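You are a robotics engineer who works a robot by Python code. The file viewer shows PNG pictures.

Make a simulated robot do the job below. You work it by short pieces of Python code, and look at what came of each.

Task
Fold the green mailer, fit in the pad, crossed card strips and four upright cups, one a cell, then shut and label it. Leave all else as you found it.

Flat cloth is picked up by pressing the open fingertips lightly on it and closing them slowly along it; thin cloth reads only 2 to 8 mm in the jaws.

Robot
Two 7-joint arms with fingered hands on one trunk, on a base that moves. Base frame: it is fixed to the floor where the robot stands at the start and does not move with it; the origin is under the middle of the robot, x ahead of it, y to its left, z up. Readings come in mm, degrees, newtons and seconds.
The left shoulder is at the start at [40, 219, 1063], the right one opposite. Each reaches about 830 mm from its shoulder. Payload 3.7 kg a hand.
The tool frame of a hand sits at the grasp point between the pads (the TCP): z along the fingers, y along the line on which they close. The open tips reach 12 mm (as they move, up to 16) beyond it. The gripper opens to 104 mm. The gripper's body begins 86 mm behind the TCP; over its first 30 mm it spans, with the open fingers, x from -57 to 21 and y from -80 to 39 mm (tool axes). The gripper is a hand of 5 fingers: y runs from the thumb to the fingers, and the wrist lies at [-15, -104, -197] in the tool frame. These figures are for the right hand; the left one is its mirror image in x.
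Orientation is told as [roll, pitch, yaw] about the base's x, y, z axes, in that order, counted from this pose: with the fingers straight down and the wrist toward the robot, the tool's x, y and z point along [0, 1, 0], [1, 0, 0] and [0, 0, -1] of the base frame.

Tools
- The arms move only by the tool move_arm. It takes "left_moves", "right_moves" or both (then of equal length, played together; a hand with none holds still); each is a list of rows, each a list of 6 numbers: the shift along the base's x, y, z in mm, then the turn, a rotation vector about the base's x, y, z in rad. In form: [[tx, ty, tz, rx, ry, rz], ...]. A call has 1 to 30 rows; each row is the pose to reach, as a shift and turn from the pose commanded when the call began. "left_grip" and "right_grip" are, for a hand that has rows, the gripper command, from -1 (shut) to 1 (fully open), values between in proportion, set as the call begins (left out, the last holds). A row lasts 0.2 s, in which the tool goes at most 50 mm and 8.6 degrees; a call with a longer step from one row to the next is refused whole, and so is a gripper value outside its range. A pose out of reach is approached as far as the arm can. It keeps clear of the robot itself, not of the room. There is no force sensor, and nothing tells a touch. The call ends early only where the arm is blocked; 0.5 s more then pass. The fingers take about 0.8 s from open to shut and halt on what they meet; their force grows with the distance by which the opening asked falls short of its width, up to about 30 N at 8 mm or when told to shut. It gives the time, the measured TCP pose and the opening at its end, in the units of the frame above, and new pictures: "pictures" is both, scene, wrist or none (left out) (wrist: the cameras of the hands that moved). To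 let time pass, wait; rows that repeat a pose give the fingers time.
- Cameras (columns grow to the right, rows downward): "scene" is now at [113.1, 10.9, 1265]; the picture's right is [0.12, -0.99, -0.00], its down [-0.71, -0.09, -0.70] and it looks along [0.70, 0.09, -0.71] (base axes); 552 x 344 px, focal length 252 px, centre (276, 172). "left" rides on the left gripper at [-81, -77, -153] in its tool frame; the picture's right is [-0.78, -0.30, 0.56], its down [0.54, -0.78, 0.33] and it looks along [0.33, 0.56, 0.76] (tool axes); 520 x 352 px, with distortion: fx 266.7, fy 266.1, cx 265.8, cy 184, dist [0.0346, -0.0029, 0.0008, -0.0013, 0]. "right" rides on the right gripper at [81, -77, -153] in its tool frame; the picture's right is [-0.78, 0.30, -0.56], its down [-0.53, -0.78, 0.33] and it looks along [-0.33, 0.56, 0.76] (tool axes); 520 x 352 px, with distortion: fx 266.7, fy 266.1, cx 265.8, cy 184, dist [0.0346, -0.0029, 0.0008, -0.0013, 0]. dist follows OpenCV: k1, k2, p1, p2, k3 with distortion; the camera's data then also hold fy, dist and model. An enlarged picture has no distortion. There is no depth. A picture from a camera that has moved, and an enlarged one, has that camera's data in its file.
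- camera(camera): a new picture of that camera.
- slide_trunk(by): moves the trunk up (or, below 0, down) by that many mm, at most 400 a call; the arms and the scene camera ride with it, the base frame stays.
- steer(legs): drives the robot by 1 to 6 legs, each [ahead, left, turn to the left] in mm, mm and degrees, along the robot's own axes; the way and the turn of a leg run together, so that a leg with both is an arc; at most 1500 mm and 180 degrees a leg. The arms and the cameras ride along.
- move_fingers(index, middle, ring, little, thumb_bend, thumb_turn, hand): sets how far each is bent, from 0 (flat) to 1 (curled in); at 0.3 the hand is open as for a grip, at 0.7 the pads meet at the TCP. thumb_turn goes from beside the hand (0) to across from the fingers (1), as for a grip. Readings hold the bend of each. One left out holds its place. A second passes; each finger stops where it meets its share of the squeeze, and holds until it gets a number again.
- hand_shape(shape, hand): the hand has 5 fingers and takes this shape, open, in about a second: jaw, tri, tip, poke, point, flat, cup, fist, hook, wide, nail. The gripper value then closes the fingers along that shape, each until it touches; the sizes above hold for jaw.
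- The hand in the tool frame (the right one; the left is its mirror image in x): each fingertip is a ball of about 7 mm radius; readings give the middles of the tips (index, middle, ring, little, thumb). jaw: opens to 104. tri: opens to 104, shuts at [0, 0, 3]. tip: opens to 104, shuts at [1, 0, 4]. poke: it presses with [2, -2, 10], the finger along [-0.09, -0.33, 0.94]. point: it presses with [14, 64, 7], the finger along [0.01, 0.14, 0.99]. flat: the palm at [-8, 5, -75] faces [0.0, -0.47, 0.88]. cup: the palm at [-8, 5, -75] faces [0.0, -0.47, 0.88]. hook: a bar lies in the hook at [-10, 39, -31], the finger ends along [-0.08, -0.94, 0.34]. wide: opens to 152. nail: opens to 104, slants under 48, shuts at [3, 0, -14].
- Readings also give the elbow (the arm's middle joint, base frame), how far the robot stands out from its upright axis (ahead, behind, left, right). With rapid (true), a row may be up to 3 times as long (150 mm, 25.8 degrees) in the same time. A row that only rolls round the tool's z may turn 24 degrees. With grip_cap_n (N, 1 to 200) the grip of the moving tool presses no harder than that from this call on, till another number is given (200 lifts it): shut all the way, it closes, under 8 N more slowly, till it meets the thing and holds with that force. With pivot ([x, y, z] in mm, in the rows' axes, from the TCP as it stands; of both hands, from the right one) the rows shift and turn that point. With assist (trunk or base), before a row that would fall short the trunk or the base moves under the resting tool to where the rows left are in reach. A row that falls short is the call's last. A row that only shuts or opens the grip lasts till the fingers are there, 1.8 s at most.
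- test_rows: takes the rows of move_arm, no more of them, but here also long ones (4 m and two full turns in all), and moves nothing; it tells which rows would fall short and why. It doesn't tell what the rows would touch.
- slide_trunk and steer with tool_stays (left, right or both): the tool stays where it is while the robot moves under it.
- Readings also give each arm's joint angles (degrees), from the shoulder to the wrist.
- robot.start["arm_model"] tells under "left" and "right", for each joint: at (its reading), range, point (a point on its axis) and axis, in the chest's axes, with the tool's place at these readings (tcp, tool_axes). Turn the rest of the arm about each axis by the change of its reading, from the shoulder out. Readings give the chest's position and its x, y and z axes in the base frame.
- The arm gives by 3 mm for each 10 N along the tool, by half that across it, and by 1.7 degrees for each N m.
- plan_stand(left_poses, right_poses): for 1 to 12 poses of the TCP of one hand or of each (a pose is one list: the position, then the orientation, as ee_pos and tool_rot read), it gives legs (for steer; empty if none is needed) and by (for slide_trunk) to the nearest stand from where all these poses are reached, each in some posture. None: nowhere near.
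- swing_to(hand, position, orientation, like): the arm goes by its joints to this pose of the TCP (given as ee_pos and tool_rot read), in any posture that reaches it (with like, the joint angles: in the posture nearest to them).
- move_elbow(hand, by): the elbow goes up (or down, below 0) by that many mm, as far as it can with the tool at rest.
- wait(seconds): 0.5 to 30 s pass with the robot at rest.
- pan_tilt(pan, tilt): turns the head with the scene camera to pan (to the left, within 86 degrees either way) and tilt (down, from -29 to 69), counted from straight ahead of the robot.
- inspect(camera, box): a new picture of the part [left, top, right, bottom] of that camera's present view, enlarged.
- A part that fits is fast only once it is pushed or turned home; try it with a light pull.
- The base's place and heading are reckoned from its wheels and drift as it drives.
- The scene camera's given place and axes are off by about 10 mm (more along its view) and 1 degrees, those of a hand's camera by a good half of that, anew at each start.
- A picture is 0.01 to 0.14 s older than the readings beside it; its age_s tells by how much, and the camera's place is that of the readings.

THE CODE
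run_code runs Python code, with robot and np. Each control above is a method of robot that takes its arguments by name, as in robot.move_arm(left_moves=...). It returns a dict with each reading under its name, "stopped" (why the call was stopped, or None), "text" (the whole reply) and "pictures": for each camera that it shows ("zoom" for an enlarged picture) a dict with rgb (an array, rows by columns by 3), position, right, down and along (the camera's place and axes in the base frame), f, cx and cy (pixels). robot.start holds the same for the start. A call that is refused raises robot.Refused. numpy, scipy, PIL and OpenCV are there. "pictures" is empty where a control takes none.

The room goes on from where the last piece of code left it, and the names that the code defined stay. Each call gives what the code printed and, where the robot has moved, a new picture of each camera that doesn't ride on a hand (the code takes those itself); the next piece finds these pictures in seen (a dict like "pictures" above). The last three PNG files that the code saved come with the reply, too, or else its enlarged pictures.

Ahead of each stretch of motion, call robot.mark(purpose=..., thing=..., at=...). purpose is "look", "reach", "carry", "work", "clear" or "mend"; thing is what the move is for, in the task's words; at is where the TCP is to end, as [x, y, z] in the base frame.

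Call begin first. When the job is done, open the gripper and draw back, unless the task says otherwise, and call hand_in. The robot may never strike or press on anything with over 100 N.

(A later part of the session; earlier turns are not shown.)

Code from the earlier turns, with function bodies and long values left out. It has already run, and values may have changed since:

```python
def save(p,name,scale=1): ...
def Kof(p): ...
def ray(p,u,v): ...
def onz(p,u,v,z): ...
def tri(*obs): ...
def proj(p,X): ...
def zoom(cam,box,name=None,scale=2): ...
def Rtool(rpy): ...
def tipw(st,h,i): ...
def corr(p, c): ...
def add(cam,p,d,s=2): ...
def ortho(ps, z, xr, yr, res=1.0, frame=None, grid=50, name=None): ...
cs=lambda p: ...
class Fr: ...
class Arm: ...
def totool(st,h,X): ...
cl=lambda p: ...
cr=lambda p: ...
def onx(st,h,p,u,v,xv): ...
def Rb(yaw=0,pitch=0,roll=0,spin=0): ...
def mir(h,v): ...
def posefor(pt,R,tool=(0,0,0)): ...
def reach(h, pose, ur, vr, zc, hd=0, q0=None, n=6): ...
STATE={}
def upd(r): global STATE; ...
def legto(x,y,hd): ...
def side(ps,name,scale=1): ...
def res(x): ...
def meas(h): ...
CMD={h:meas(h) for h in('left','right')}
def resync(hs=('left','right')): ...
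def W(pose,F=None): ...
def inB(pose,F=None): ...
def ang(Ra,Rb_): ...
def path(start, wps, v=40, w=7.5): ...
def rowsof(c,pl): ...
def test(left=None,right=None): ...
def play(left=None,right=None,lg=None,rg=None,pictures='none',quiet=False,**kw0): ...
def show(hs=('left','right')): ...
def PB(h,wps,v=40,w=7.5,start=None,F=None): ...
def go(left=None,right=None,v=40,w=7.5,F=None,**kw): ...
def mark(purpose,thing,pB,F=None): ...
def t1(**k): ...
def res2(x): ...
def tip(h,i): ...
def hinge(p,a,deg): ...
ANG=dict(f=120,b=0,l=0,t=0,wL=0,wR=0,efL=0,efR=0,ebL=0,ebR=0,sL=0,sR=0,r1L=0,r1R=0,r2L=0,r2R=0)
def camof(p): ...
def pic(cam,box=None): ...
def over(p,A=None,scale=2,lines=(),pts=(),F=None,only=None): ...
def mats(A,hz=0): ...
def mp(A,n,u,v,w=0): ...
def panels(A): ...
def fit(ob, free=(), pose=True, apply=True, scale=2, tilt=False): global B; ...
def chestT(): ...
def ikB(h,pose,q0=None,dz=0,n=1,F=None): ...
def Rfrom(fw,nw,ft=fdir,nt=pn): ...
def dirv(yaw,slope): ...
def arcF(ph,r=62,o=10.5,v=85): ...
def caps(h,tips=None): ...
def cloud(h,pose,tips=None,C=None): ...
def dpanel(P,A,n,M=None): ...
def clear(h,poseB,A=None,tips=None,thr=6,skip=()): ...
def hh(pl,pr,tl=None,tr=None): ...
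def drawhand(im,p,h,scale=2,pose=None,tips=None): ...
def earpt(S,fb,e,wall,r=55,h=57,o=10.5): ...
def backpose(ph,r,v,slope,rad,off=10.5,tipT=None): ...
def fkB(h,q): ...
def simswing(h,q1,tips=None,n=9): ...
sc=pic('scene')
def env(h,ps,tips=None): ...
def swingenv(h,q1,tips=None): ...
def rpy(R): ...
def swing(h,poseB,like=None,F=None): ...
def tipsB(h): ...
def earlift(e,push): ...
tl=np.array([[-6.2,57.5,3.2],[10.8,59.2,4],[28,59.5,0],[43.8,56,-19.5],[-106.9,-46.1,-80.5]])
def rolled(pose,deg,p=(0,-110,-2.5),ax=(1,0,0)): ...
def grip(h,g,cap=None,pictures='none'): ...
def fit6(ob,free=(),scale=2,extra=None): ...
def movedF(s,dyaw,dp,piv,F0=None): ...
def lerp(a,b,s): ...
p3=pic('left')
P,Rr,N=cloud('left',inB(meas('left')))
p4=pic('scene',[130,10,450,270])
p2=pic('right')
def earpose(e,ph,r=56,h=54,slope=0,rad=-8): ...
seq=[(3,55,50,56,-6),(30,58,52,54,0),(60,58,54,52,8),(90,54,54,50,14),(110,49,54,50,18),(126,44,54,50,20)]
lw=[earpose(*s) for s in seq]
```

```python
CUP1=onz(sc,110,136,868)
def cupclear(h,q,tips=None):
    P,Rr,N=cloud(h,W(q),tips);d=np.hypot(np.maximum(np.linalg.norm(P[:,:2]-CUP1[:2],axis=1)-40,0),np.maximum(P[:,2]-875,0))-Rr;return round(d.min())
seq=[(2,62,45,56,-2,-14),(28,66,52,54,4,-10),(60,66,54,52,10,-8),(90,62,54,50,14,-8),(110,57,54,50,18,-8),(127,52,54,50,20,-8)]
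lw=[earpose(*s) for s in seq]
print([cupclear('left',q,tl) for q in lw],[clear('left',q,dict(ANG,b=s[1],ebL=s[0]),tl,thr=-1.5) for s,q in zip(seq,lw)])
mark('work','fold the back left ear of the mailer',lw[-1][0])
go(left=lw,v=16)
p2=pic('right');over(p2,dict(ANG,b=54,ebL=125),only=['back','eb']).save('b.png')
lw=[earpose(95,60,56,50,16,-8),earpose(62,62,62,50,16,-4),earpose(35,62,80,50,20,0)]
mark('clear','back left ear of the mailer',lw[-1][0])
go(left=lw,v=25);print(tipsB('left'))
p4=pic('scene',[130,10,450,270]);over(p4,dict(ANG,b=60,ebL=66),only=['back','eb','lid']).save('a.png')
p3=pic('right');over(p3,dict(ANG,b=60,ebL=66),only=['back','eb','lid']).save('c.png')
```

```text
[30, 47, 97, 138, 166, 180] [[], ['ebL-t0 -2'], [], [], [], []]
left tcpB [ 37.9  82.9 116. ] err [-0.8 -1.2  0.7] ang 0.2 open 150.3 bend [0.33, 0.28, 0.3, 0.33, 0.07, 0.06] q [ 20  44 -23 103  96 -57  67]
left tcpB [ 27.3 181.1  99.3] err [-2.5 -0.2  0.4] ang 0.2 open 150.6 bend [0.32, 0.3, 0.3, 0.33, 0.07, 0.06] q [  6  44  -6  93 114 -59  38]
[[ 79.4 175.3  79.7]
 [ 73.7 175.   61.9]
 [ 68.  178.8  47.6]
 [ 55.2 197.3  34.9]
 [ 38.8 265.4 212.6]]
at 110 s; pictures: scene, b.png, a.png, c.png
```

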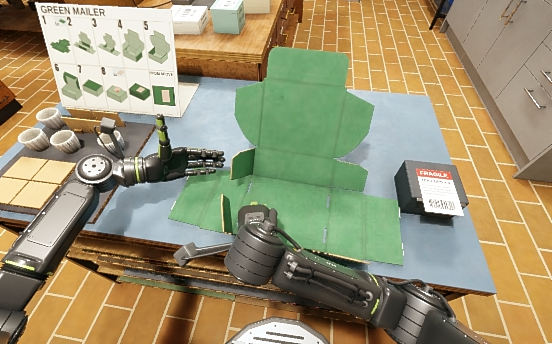

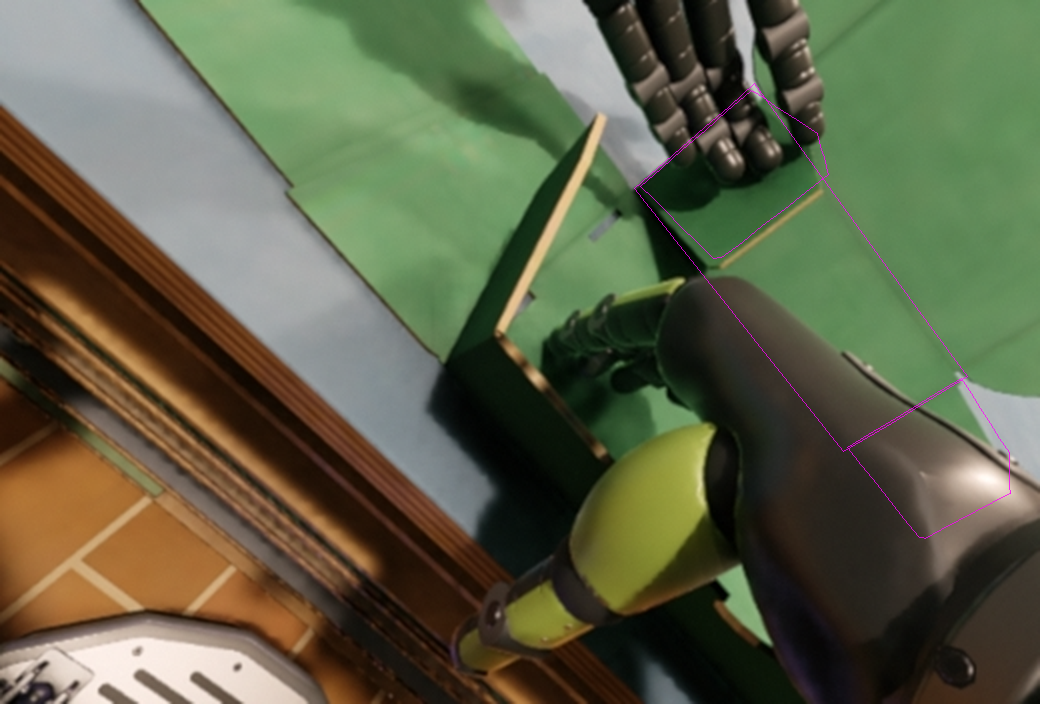

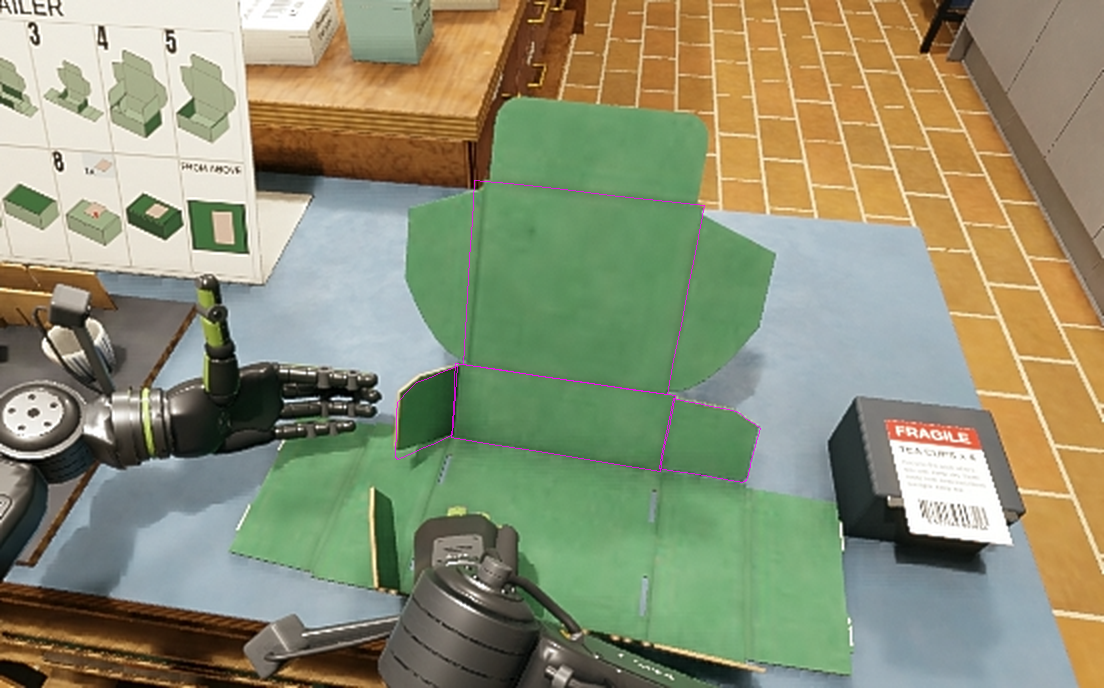

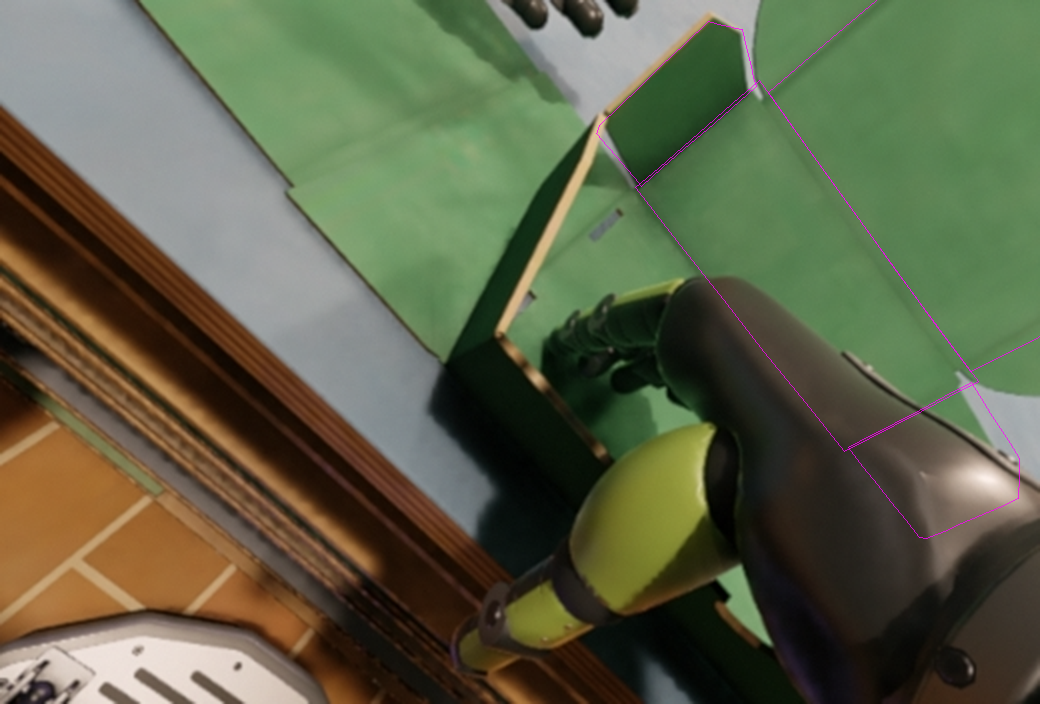

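```python
ANG.update(b=59,l=0,ebL=65,efL=70)
a=pic('scene',[160,160,230,235]);over(a).save('a.png')
b=pic('right',[40,0,180,110]);over(b,ANG,only=['in','side']).save('b.png')
c=pic('left');over(c,ANG,only=['in','side']).save('c.png')
```

```text
at 110 s; pictures: a.png, b.png, c.png
```

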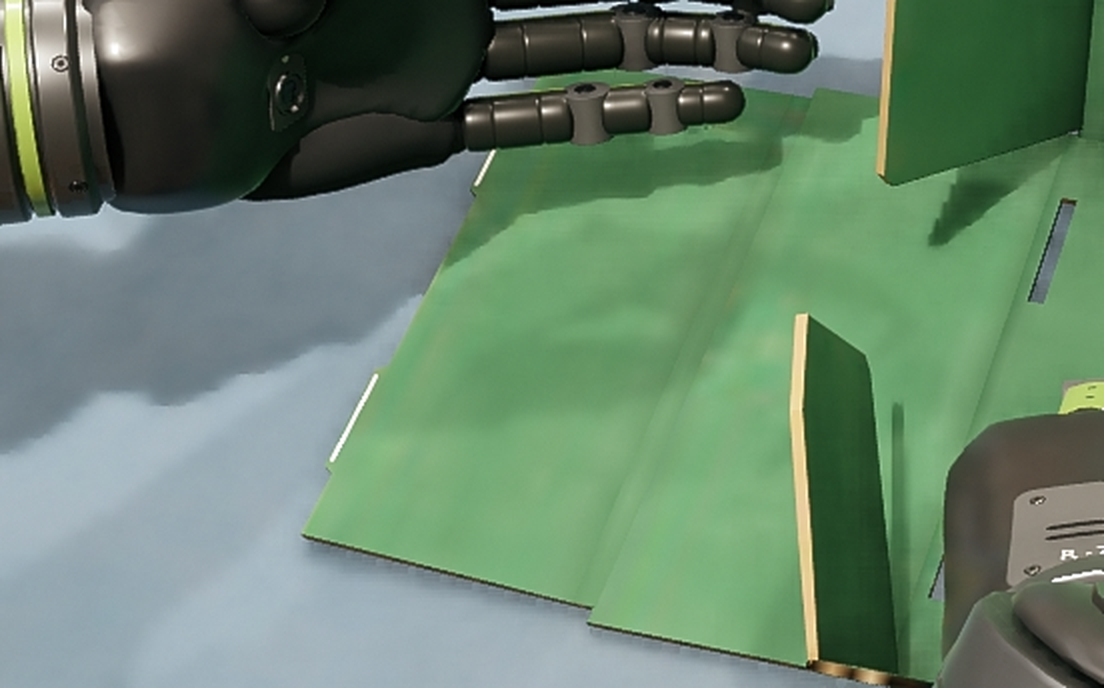

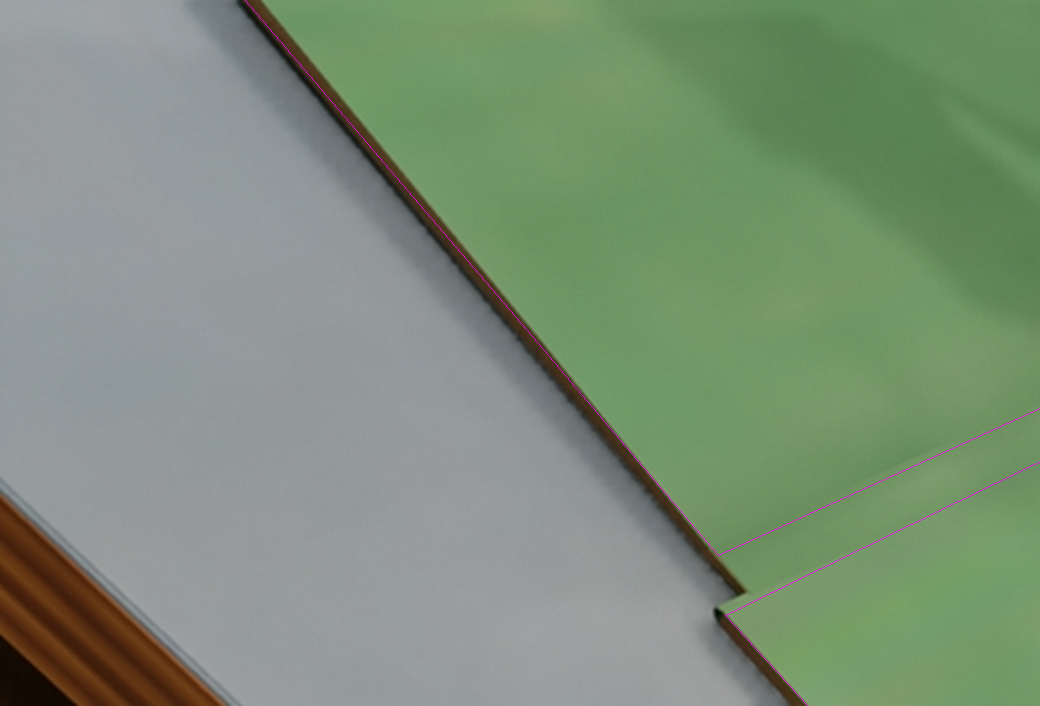

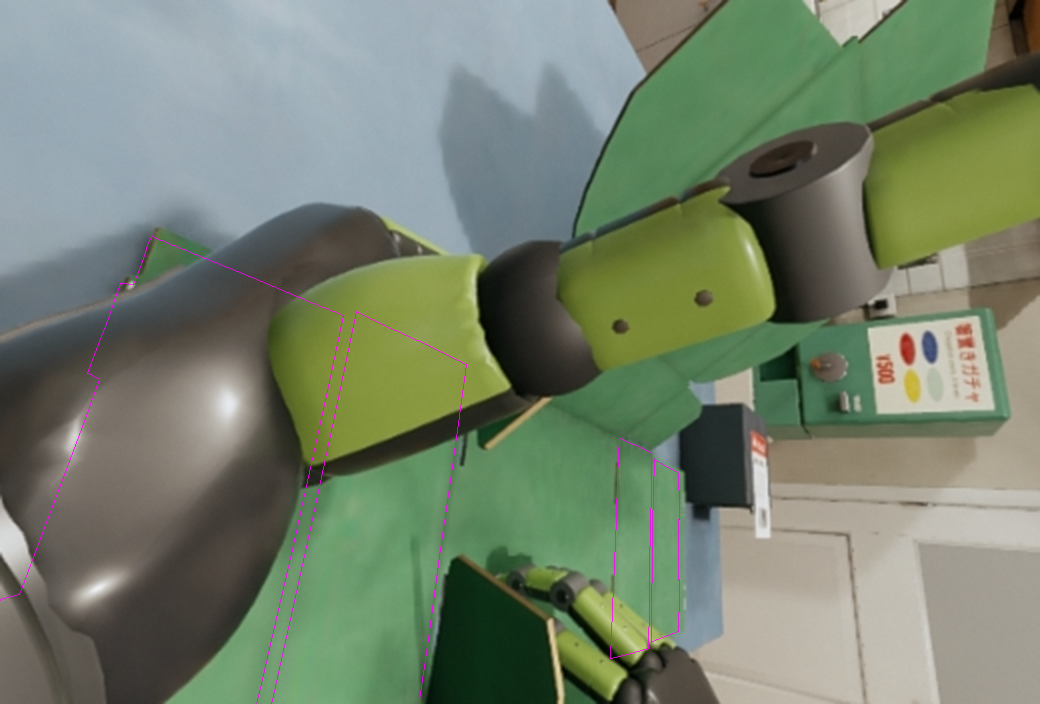

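```python
tl=np.array([[-6.4,57,3.2],[10.8,58.5,4.2],[28,59.5,0],[43.8,56,-19.5],[-106.9,-46.1,-80.5]])
def palmup(u,v,w,slope,rad=0): return posefor((u,v,w),backpose(0,0,0,slope,rad)[1],tl[1])
lw=[palmup(25,250,55,32,3),palmup(-3,290,25,40,3),palmup(-3,285,4.2,40,3)+(10,),palmup(-3,272,4.2,40,3)+(6,)]
print([cupclear('left',q,tl) for q in lw]);t1(left=PB('left',lw,30))
mark('reach','left side wall of the mailer',lw[-1][0])
go(left=lw,v=30);print(tipsB('left'),STATE['left_fingertips'])
a=pic('scene',[150,170,220,235]);over(a,ANG,only=['in','side']).save('a.png')
b=pic('right',[0,0,280,140]);over(b,ANG,only=['in','side']).save('b.png')
```

```text
[125, 106, 104, 111]
every row is in reach
left tcpB [  8.  259.5  65.1] err [-0.6  1.   4. ] ang 0.5 open 151.1 bend [0.32, 0.29, 0.3, 0.33, 0.07, 0.06] q [ 32  61 -31  88 100 -86 101]
[[ 14.2 274.3  10.6]
 [ -3.9 275.2   7.2]
 [-19.6 276.9   8. ]
 [-37.7 291.4  19.4]
 [109.8 329.  134.9]] [[-7.0, 56.3, 3.5], [11.0, 60.1, 2.7], [26.6, 60.2, 0.0], [43.8, 54.2, -18.3], [-105.7, -46.0, -82.3]]
at 115 s; pictures: scene, a.png, b.png
```

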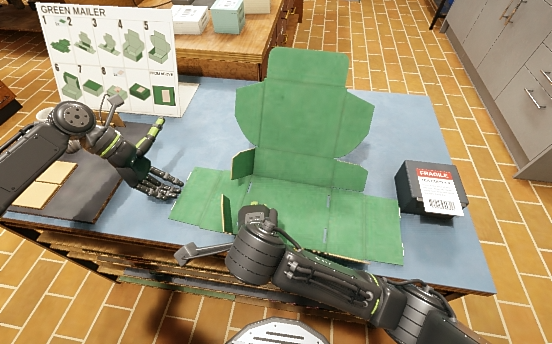

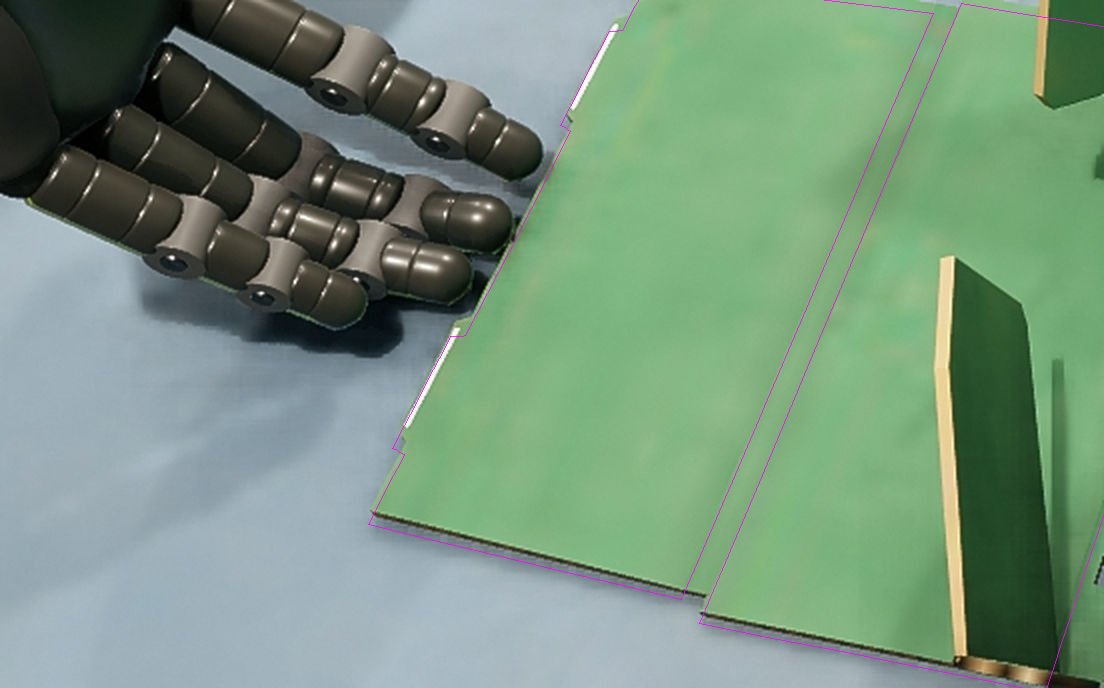

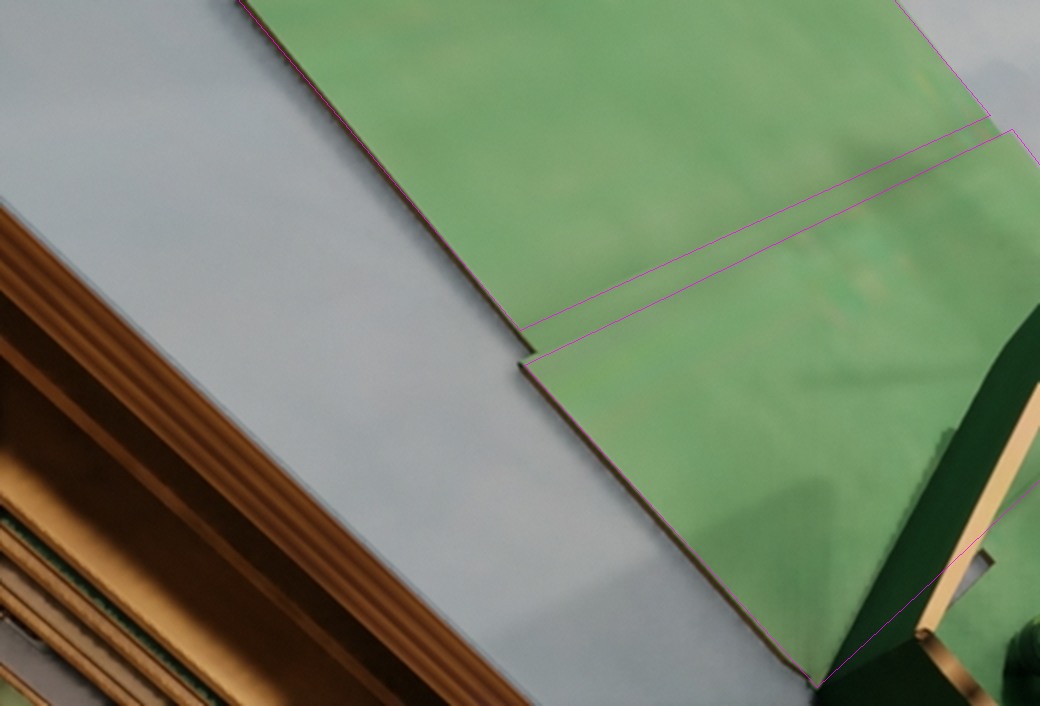

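```python
lw=[palmup(-3,271.5,1.8,40,3)+(3,),palmup(-3,268,2.0,40,3)+(3,)]
mark('work','lift the left side wall of the mailer',palmup(-3,266,22,40,3)[0])
go(left=lw);print(tipsB('left')[:3])
a=pic('scene',[150,170,220,235])
lw=[palmup(-3,267,10,40,3)+(4,),palmup(-3,265.5,22,40,3)+(5,)]
go(left=lw);print(tipsB('left')[:3])
b=pic('scene',[150,170,220,235]);over(a,ANG,only=['in','side']).save('a.png');over(b,ANG,only=['in','side']).save('b.png')
c=pic('right',[0,0,280,140]);over(c,ANG,only=['in','side']).save('c.png')
```

```text
left tcpB [  5.8 259.9  63.2] err [-2.7  5.4  4.3] ang 1.3 open 151.1 bend [0.32, 0.3, 0.3, 0.33, 0.07, 0.06] q [ 32  62 -32  89  99 -86 102]
[[ 12.  275.6   8.9]
 [ -5.7 275.8   6.8]
 [-21.8 278.3   6.4]]
left tcpB [  7.7 258.3  79.5] err [-0.9  6.3  0.6] ang 1.5 open 151.1 bend [0.32, 0.34, 0.3, 0.33, 0.07, 0.06] q [ 33  62 -31  90  99 -87 104]
[[ 13.9 274.2  25.3]
 [ -3.7 272.4  27.7]
 [-19.9 276.9  22.7]]
at 118 s; pictures: scene, a.png, b.png, c.png
```

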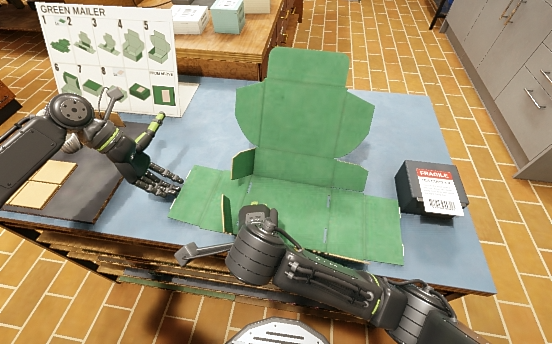

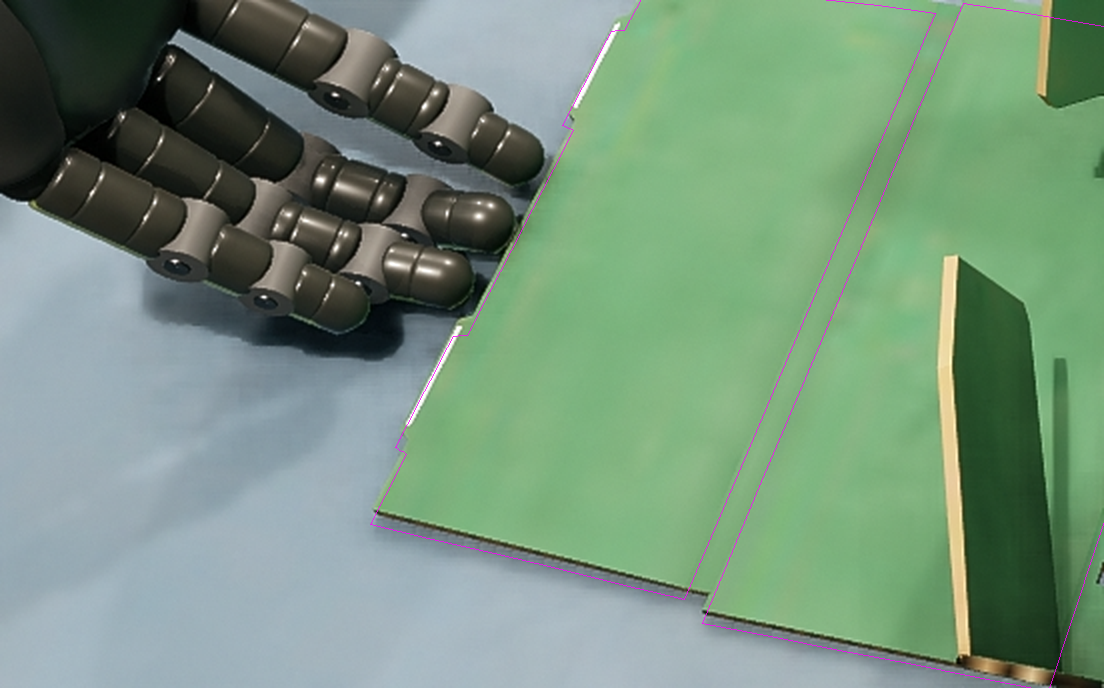

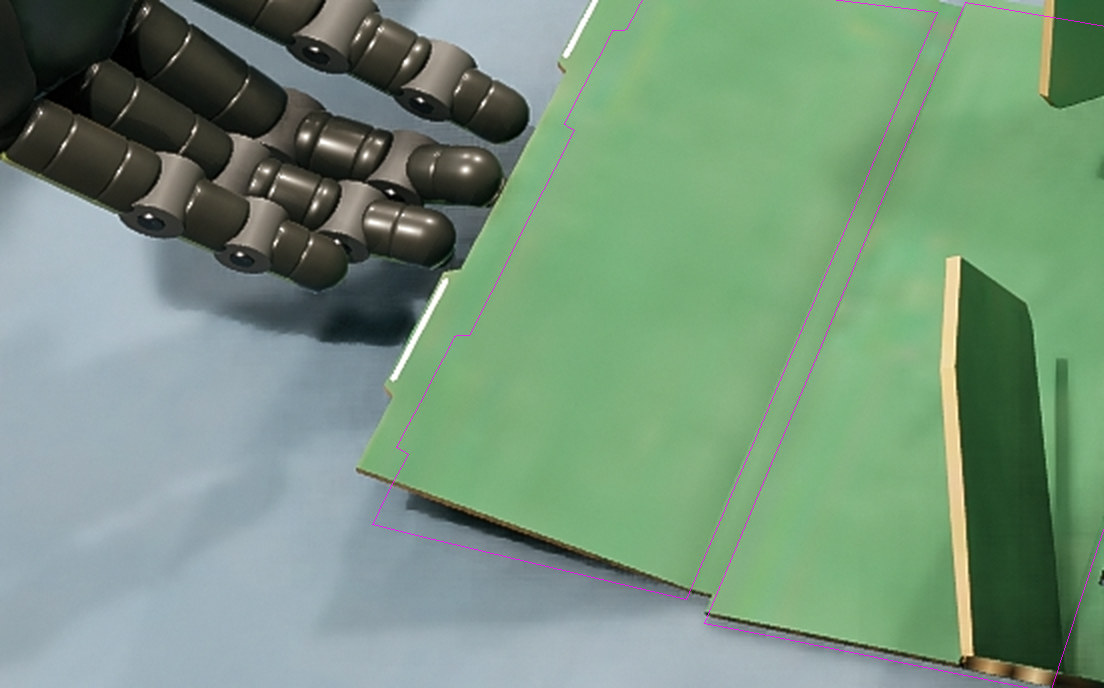

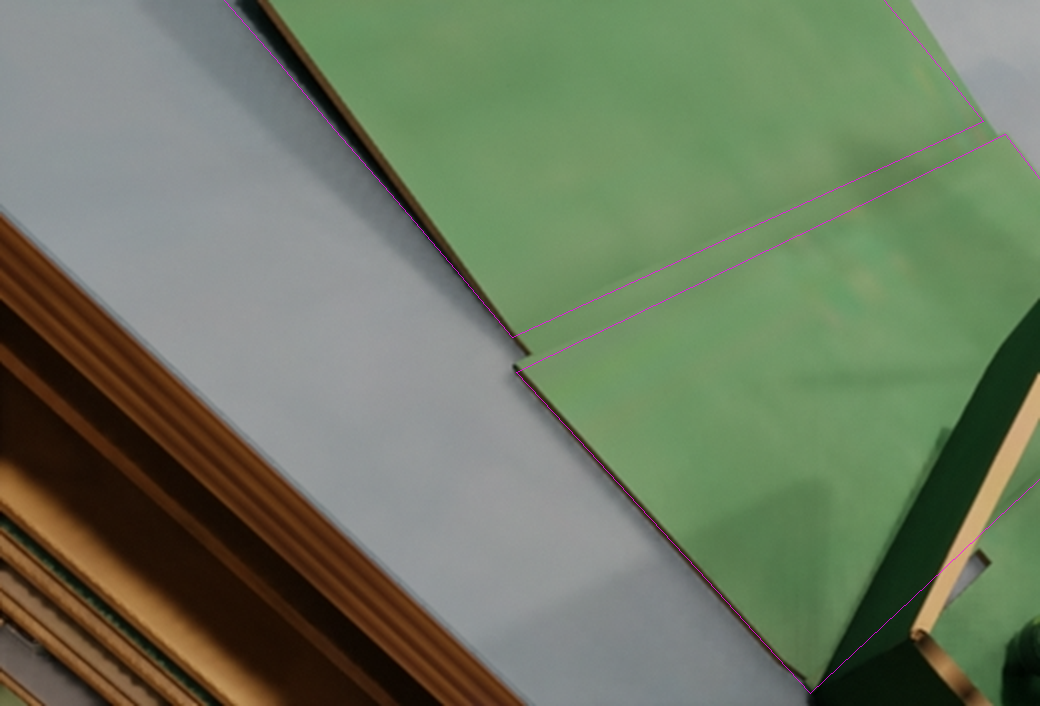

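```python
lw=[palmup(-3,v,w,40,3)+(14,) for v,w in((263,44),(255,62),(246,80),(234,96),(220,110))]
mark('work','lift the left side wall of the mailer',lw[-1][0])
go(left=lw);print(tipsB('left')[:3])
a=pic('right');over(a,dict(ANG,sL=30,r1L=15,r2L=15),only=['in','side']).save('a.png')
```

```text
left tcpB [  7.9 206.5 170.4] err [-0.6 -0.   3.5] ang 0.1 open 151.1 bend [0.32, 0.31, 0.3, 0.33, 0.07, 0.06] q [ 42  61 -30 100 103 -93 119]
[[ 14.2 221.  115.8]
 [ -0.9 222.2 113.9]
 [-19.5 223.8 113.2]]
at 120 s; pictures: scene, a.png
```

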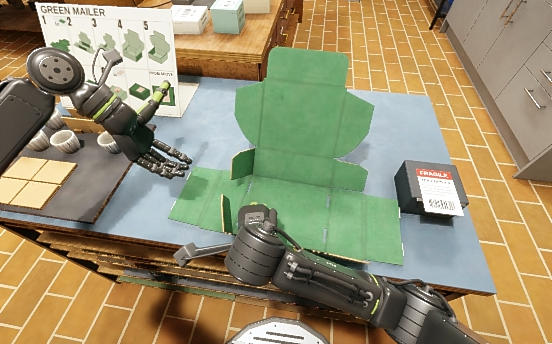

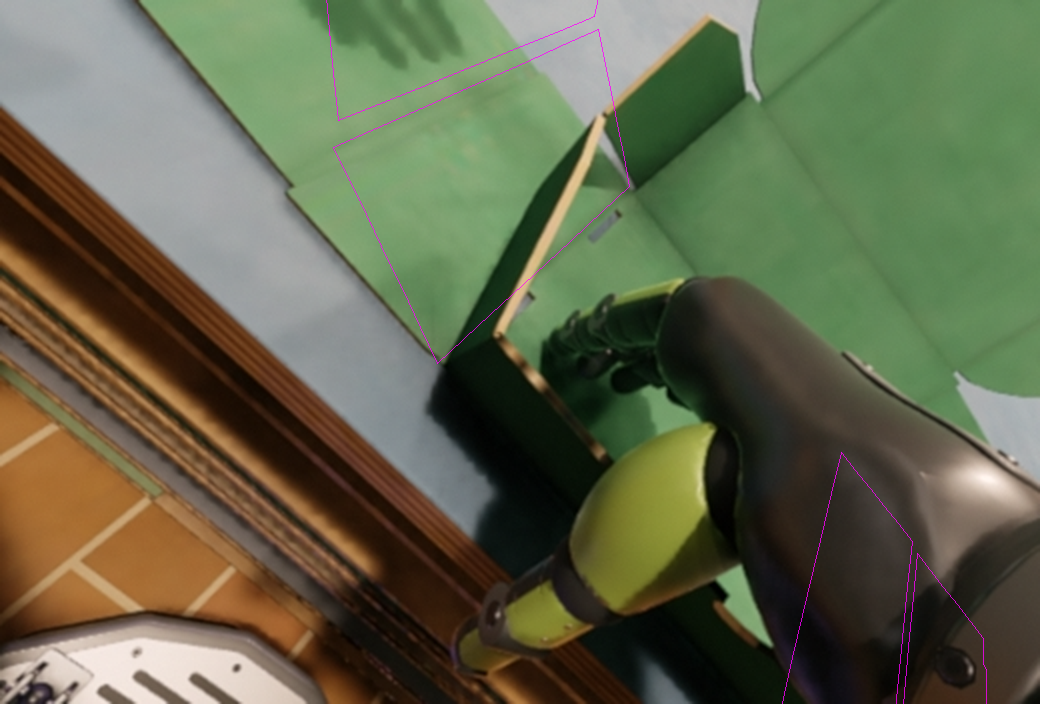

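```python
def rim(al,r=70.5):
    a=np.radians(al);return palmup(-3,190+r*np.cos(a)+8.3,r*np.sin(a)+4,40,3)
lw=[palmup(-3,268,60,40,3),palmup(-3,286,18,40,3),palmup(-3,282,3,40,3)+(10,),palmup(-3,273,2.2,40,3)+(5,),palmup(-3,268,2.0,40,3)+(3,),palmup(-3,267,10,40,3)+(4,)]+[rim(a)+(7,) for a in(17,35,50,65,78)]
mark('mend','lift the left side wall of the mailer',lw[-1][0])
go(left=lw,v=35);print(tipsB('left')[:3])
a=pic('right');over(a,dict(ANG,sL=0,r1L=39,r2L=39),only=['in','side']).save('a.png')
b=pic('scene',[130,140,260,240]);over(b).save('b.png')
```

```text
left tcpB [  7.1 199.8 127.5] err [-1.5  0.3 -2.4] ang 0.1 open 151.2 bend [0.32, 0.32, 0.35, 0.33, 0.07, 0.06] q [ 38  60 -32 100 100 -88 116]
[[ 13.4 214.2  72.9]
 [ -1.9 215.2  72.5]
 [-21.6 212.8  76.3]]
at 126 s; pictures: scene, a.png, b.png
```

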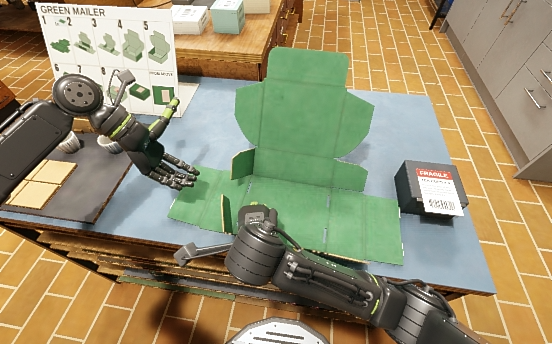

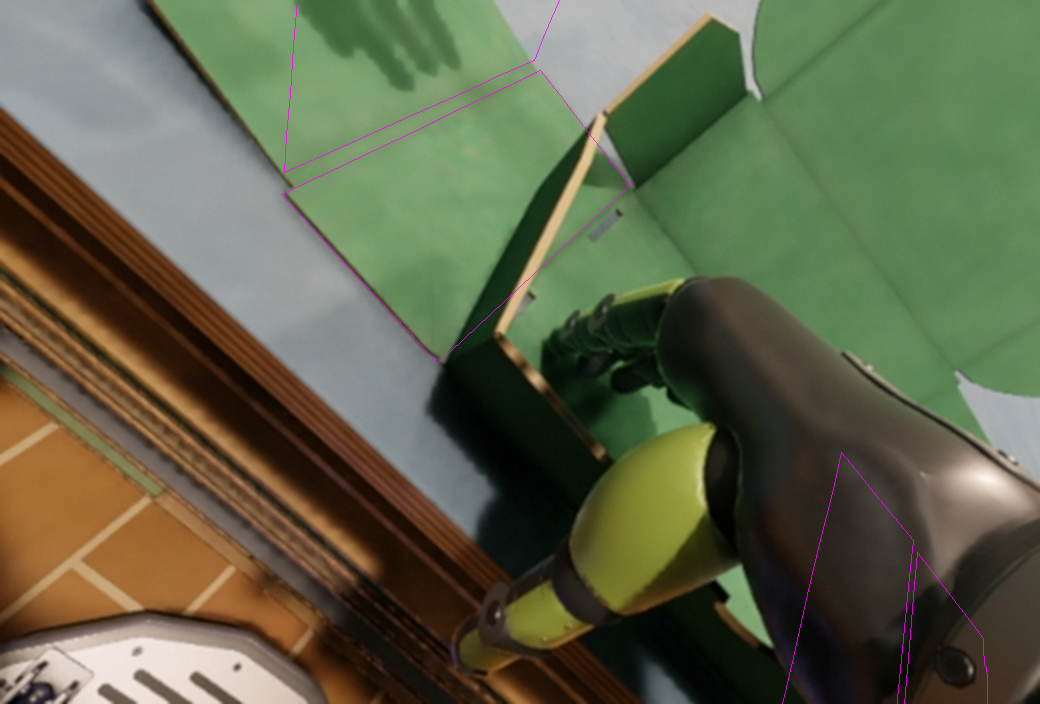

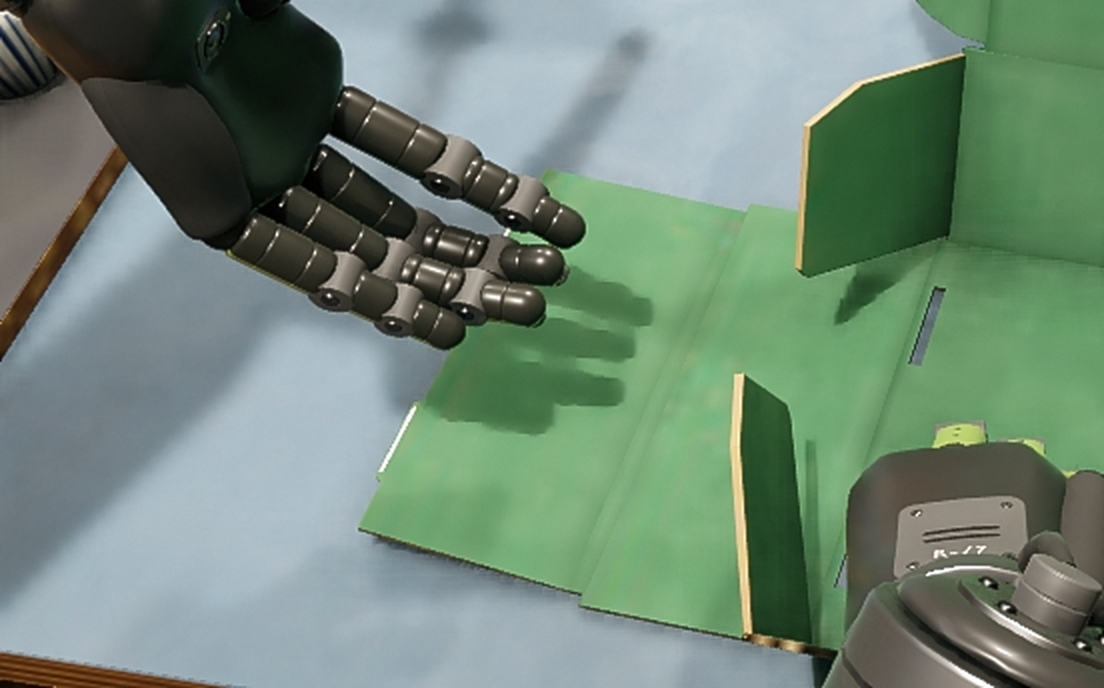

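```python
c=pic('left');
a=pic('right',[40,0,180,110]);over(a).save('a.png');over(c,ANG,only=['in','side']).save('c.png')
b=pic('scene',[160,160,230,235]);over(b).save('b.png')
```

```text
at 126 s; pictures: a.png, c.png, b.png
```

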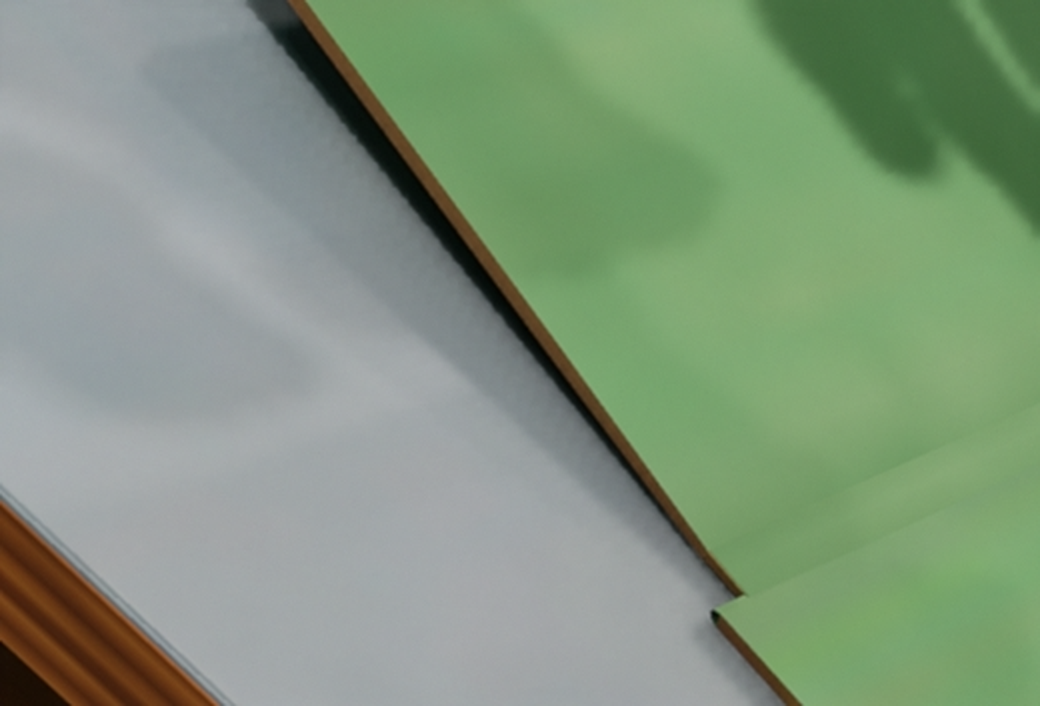

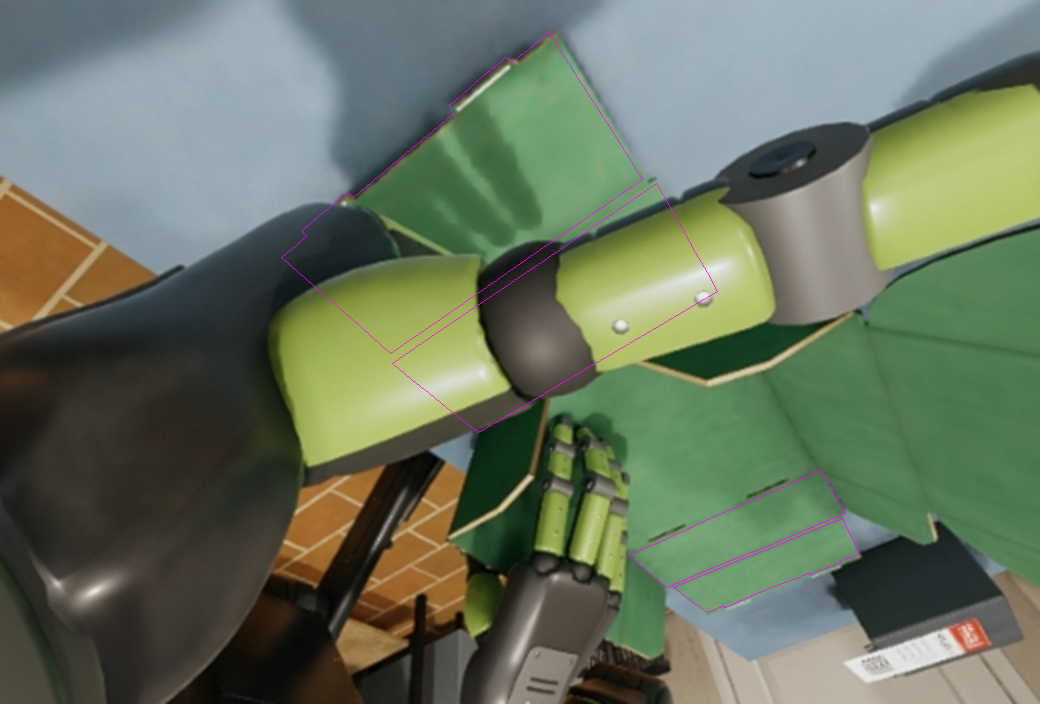

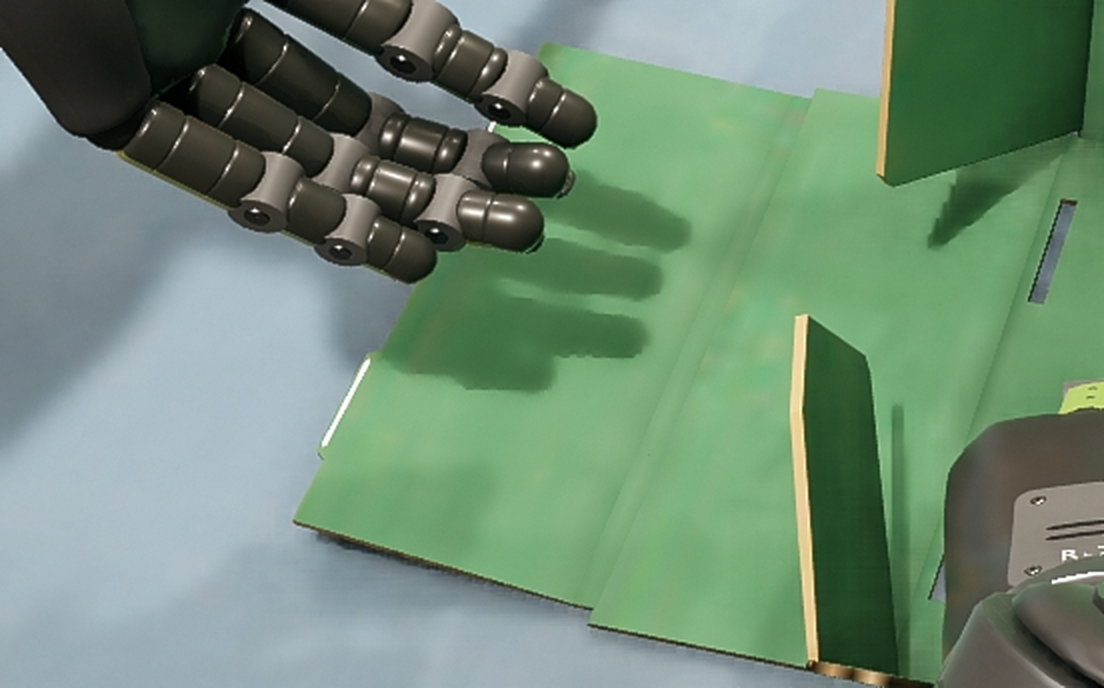

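```python
lw=[palmup(-3,262,48,44,3),palmup(-3,287,20,48,3),palmup(-3,283,4.5,48,3)+(10,),palmup(-3,270.5,4.5,48,3)+(5,),palmup(-3,268.5,15,36,3)+(6,),palmup(-3,263.5,25,22,3)+(6,),palmup(-3,257,34,10,3)+(6,)]
print([cupclear('left',q,tl) for q in lw],[clear('left',q,ANG,tl,thr=2,skip=('inL',)) for q in lw[3:]])
mark('mend','lift the left side wall of the mailer',lw[-1][0])
go(left=lw,v=35);print(tipsB('left')[:4])
b=pic('scene',[130,140,260,240]);over(b).save('b.png')
```

```text
[139, 117, 119, 130, 109, 73, 43] [['table-t0 1', 'table-t1 -0', 'table-t2 0'], [], [], []]
left tcpB [  7.8 275.2  90.6] err [0.9 1.4 0.3] ang 0.3 open 151.5 bend [0.32, 0.32, 0.34, 0.33, 0.07, 0.06] q [ 28  54 -24  66 122 -95  82]
[[ 15.8 260.5  36.3]
 [  0.6 261.1  35. ]
 [-19.3 260.4  38.7]
 [-36.  279.6  33.6]]
at 129 s; pictures: scene, b.png
```

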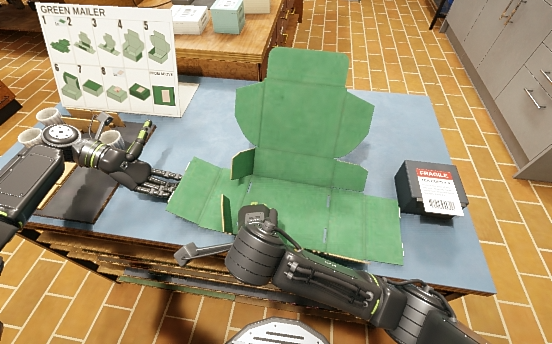

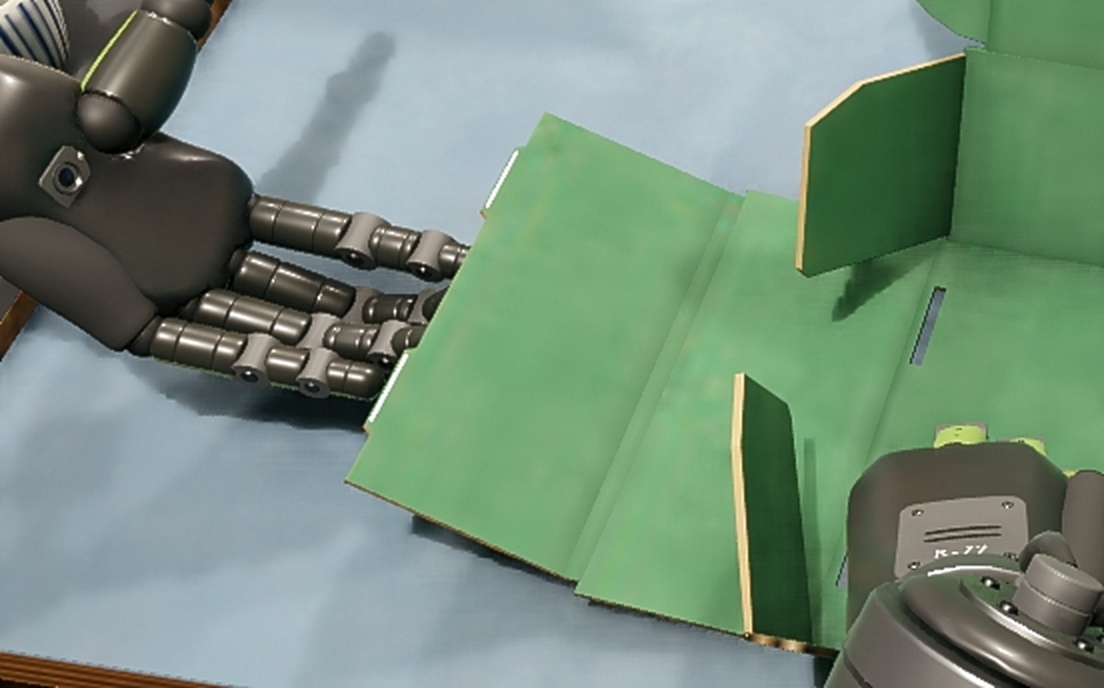

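```python
def sidept(ps,r=68,o=10.3):
    a=np.radians(ps);return 106.5+r*np.cos(a)+o*np.sin(a),r*np.sin(a)-o*np.cos(a)
lw=[palmup(-3,235,18,20,3)+(18,),palmup(-3,203,13,22,3)+(18,),palmup(-3,180,17,20,3)+(14,)]+[palmup(-3,*sidept(p),s,3)+(13,) for p,s in((30,18),(47,18),(65,20),(80,22),(96,24))]
print([clear('left',q,dict(ANG,sL=p,efL=max(70,p),ebL=max(65,p)),tl,thr=1) for q,p in zip(lw[3:],(30,47,65,80,96))]);print(clear('right',inB(meas('right')),dict(ANG,sL=96,r2L=10,efL=98),thr=8))
mark('work','fold up the left side wall of the mailer',lw[-1][0])
go(left=lw);print(tipsB('left')[:4]);show(['right'])
a=pic('right');over(a,dict(ANG,sL=95,r2L=10),only=['in','side','slot']).save('a.png')
b=pic('scene',[130,110,330,260]);over(b,dict(ANG,sL=95,r2L=10),only=['in','side','slot']).save('b.png')
```

```text
[['sideL-t0 0', 'sideL-t1 0'], ['sideL-t0 1', 'sideL-t1 0'], ['sideL-t1 0'], ['sideL-t1 0'], ['sideL-t1 0']]
['base-t0 2', 'base-t1 2', 'base-t2 5', 'front-th -0', 'table-t0 5', 'table-t1 4', 'table-t2 8']
left tcpB [  9.1 112.4 127.4] err [1.5 0.  0.1] ang 0.4 open 151.5 bend [0.32, 0.31, 0.33, 0.33, 0.07, 0.06] q [ 32  54 -33 103 106 -76 118]
[[ 16.3 111.5  71. ]
 [  1.4 112.1  69.7]
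 [-19.2 110.9  72.4]
 [-35.6 130.4  73.9]]
right tcpB [-94.1  55.3  12.8] err [0.1 1.6 9.8] ang 2.4 open 101.8 bend [0.31, 0.3, 0.3, 0.31, 0.3, 0.97] q [  29    0  -71  115   -4 -105   59]
at 133 s; pictures: scene, a.png, b.png
```

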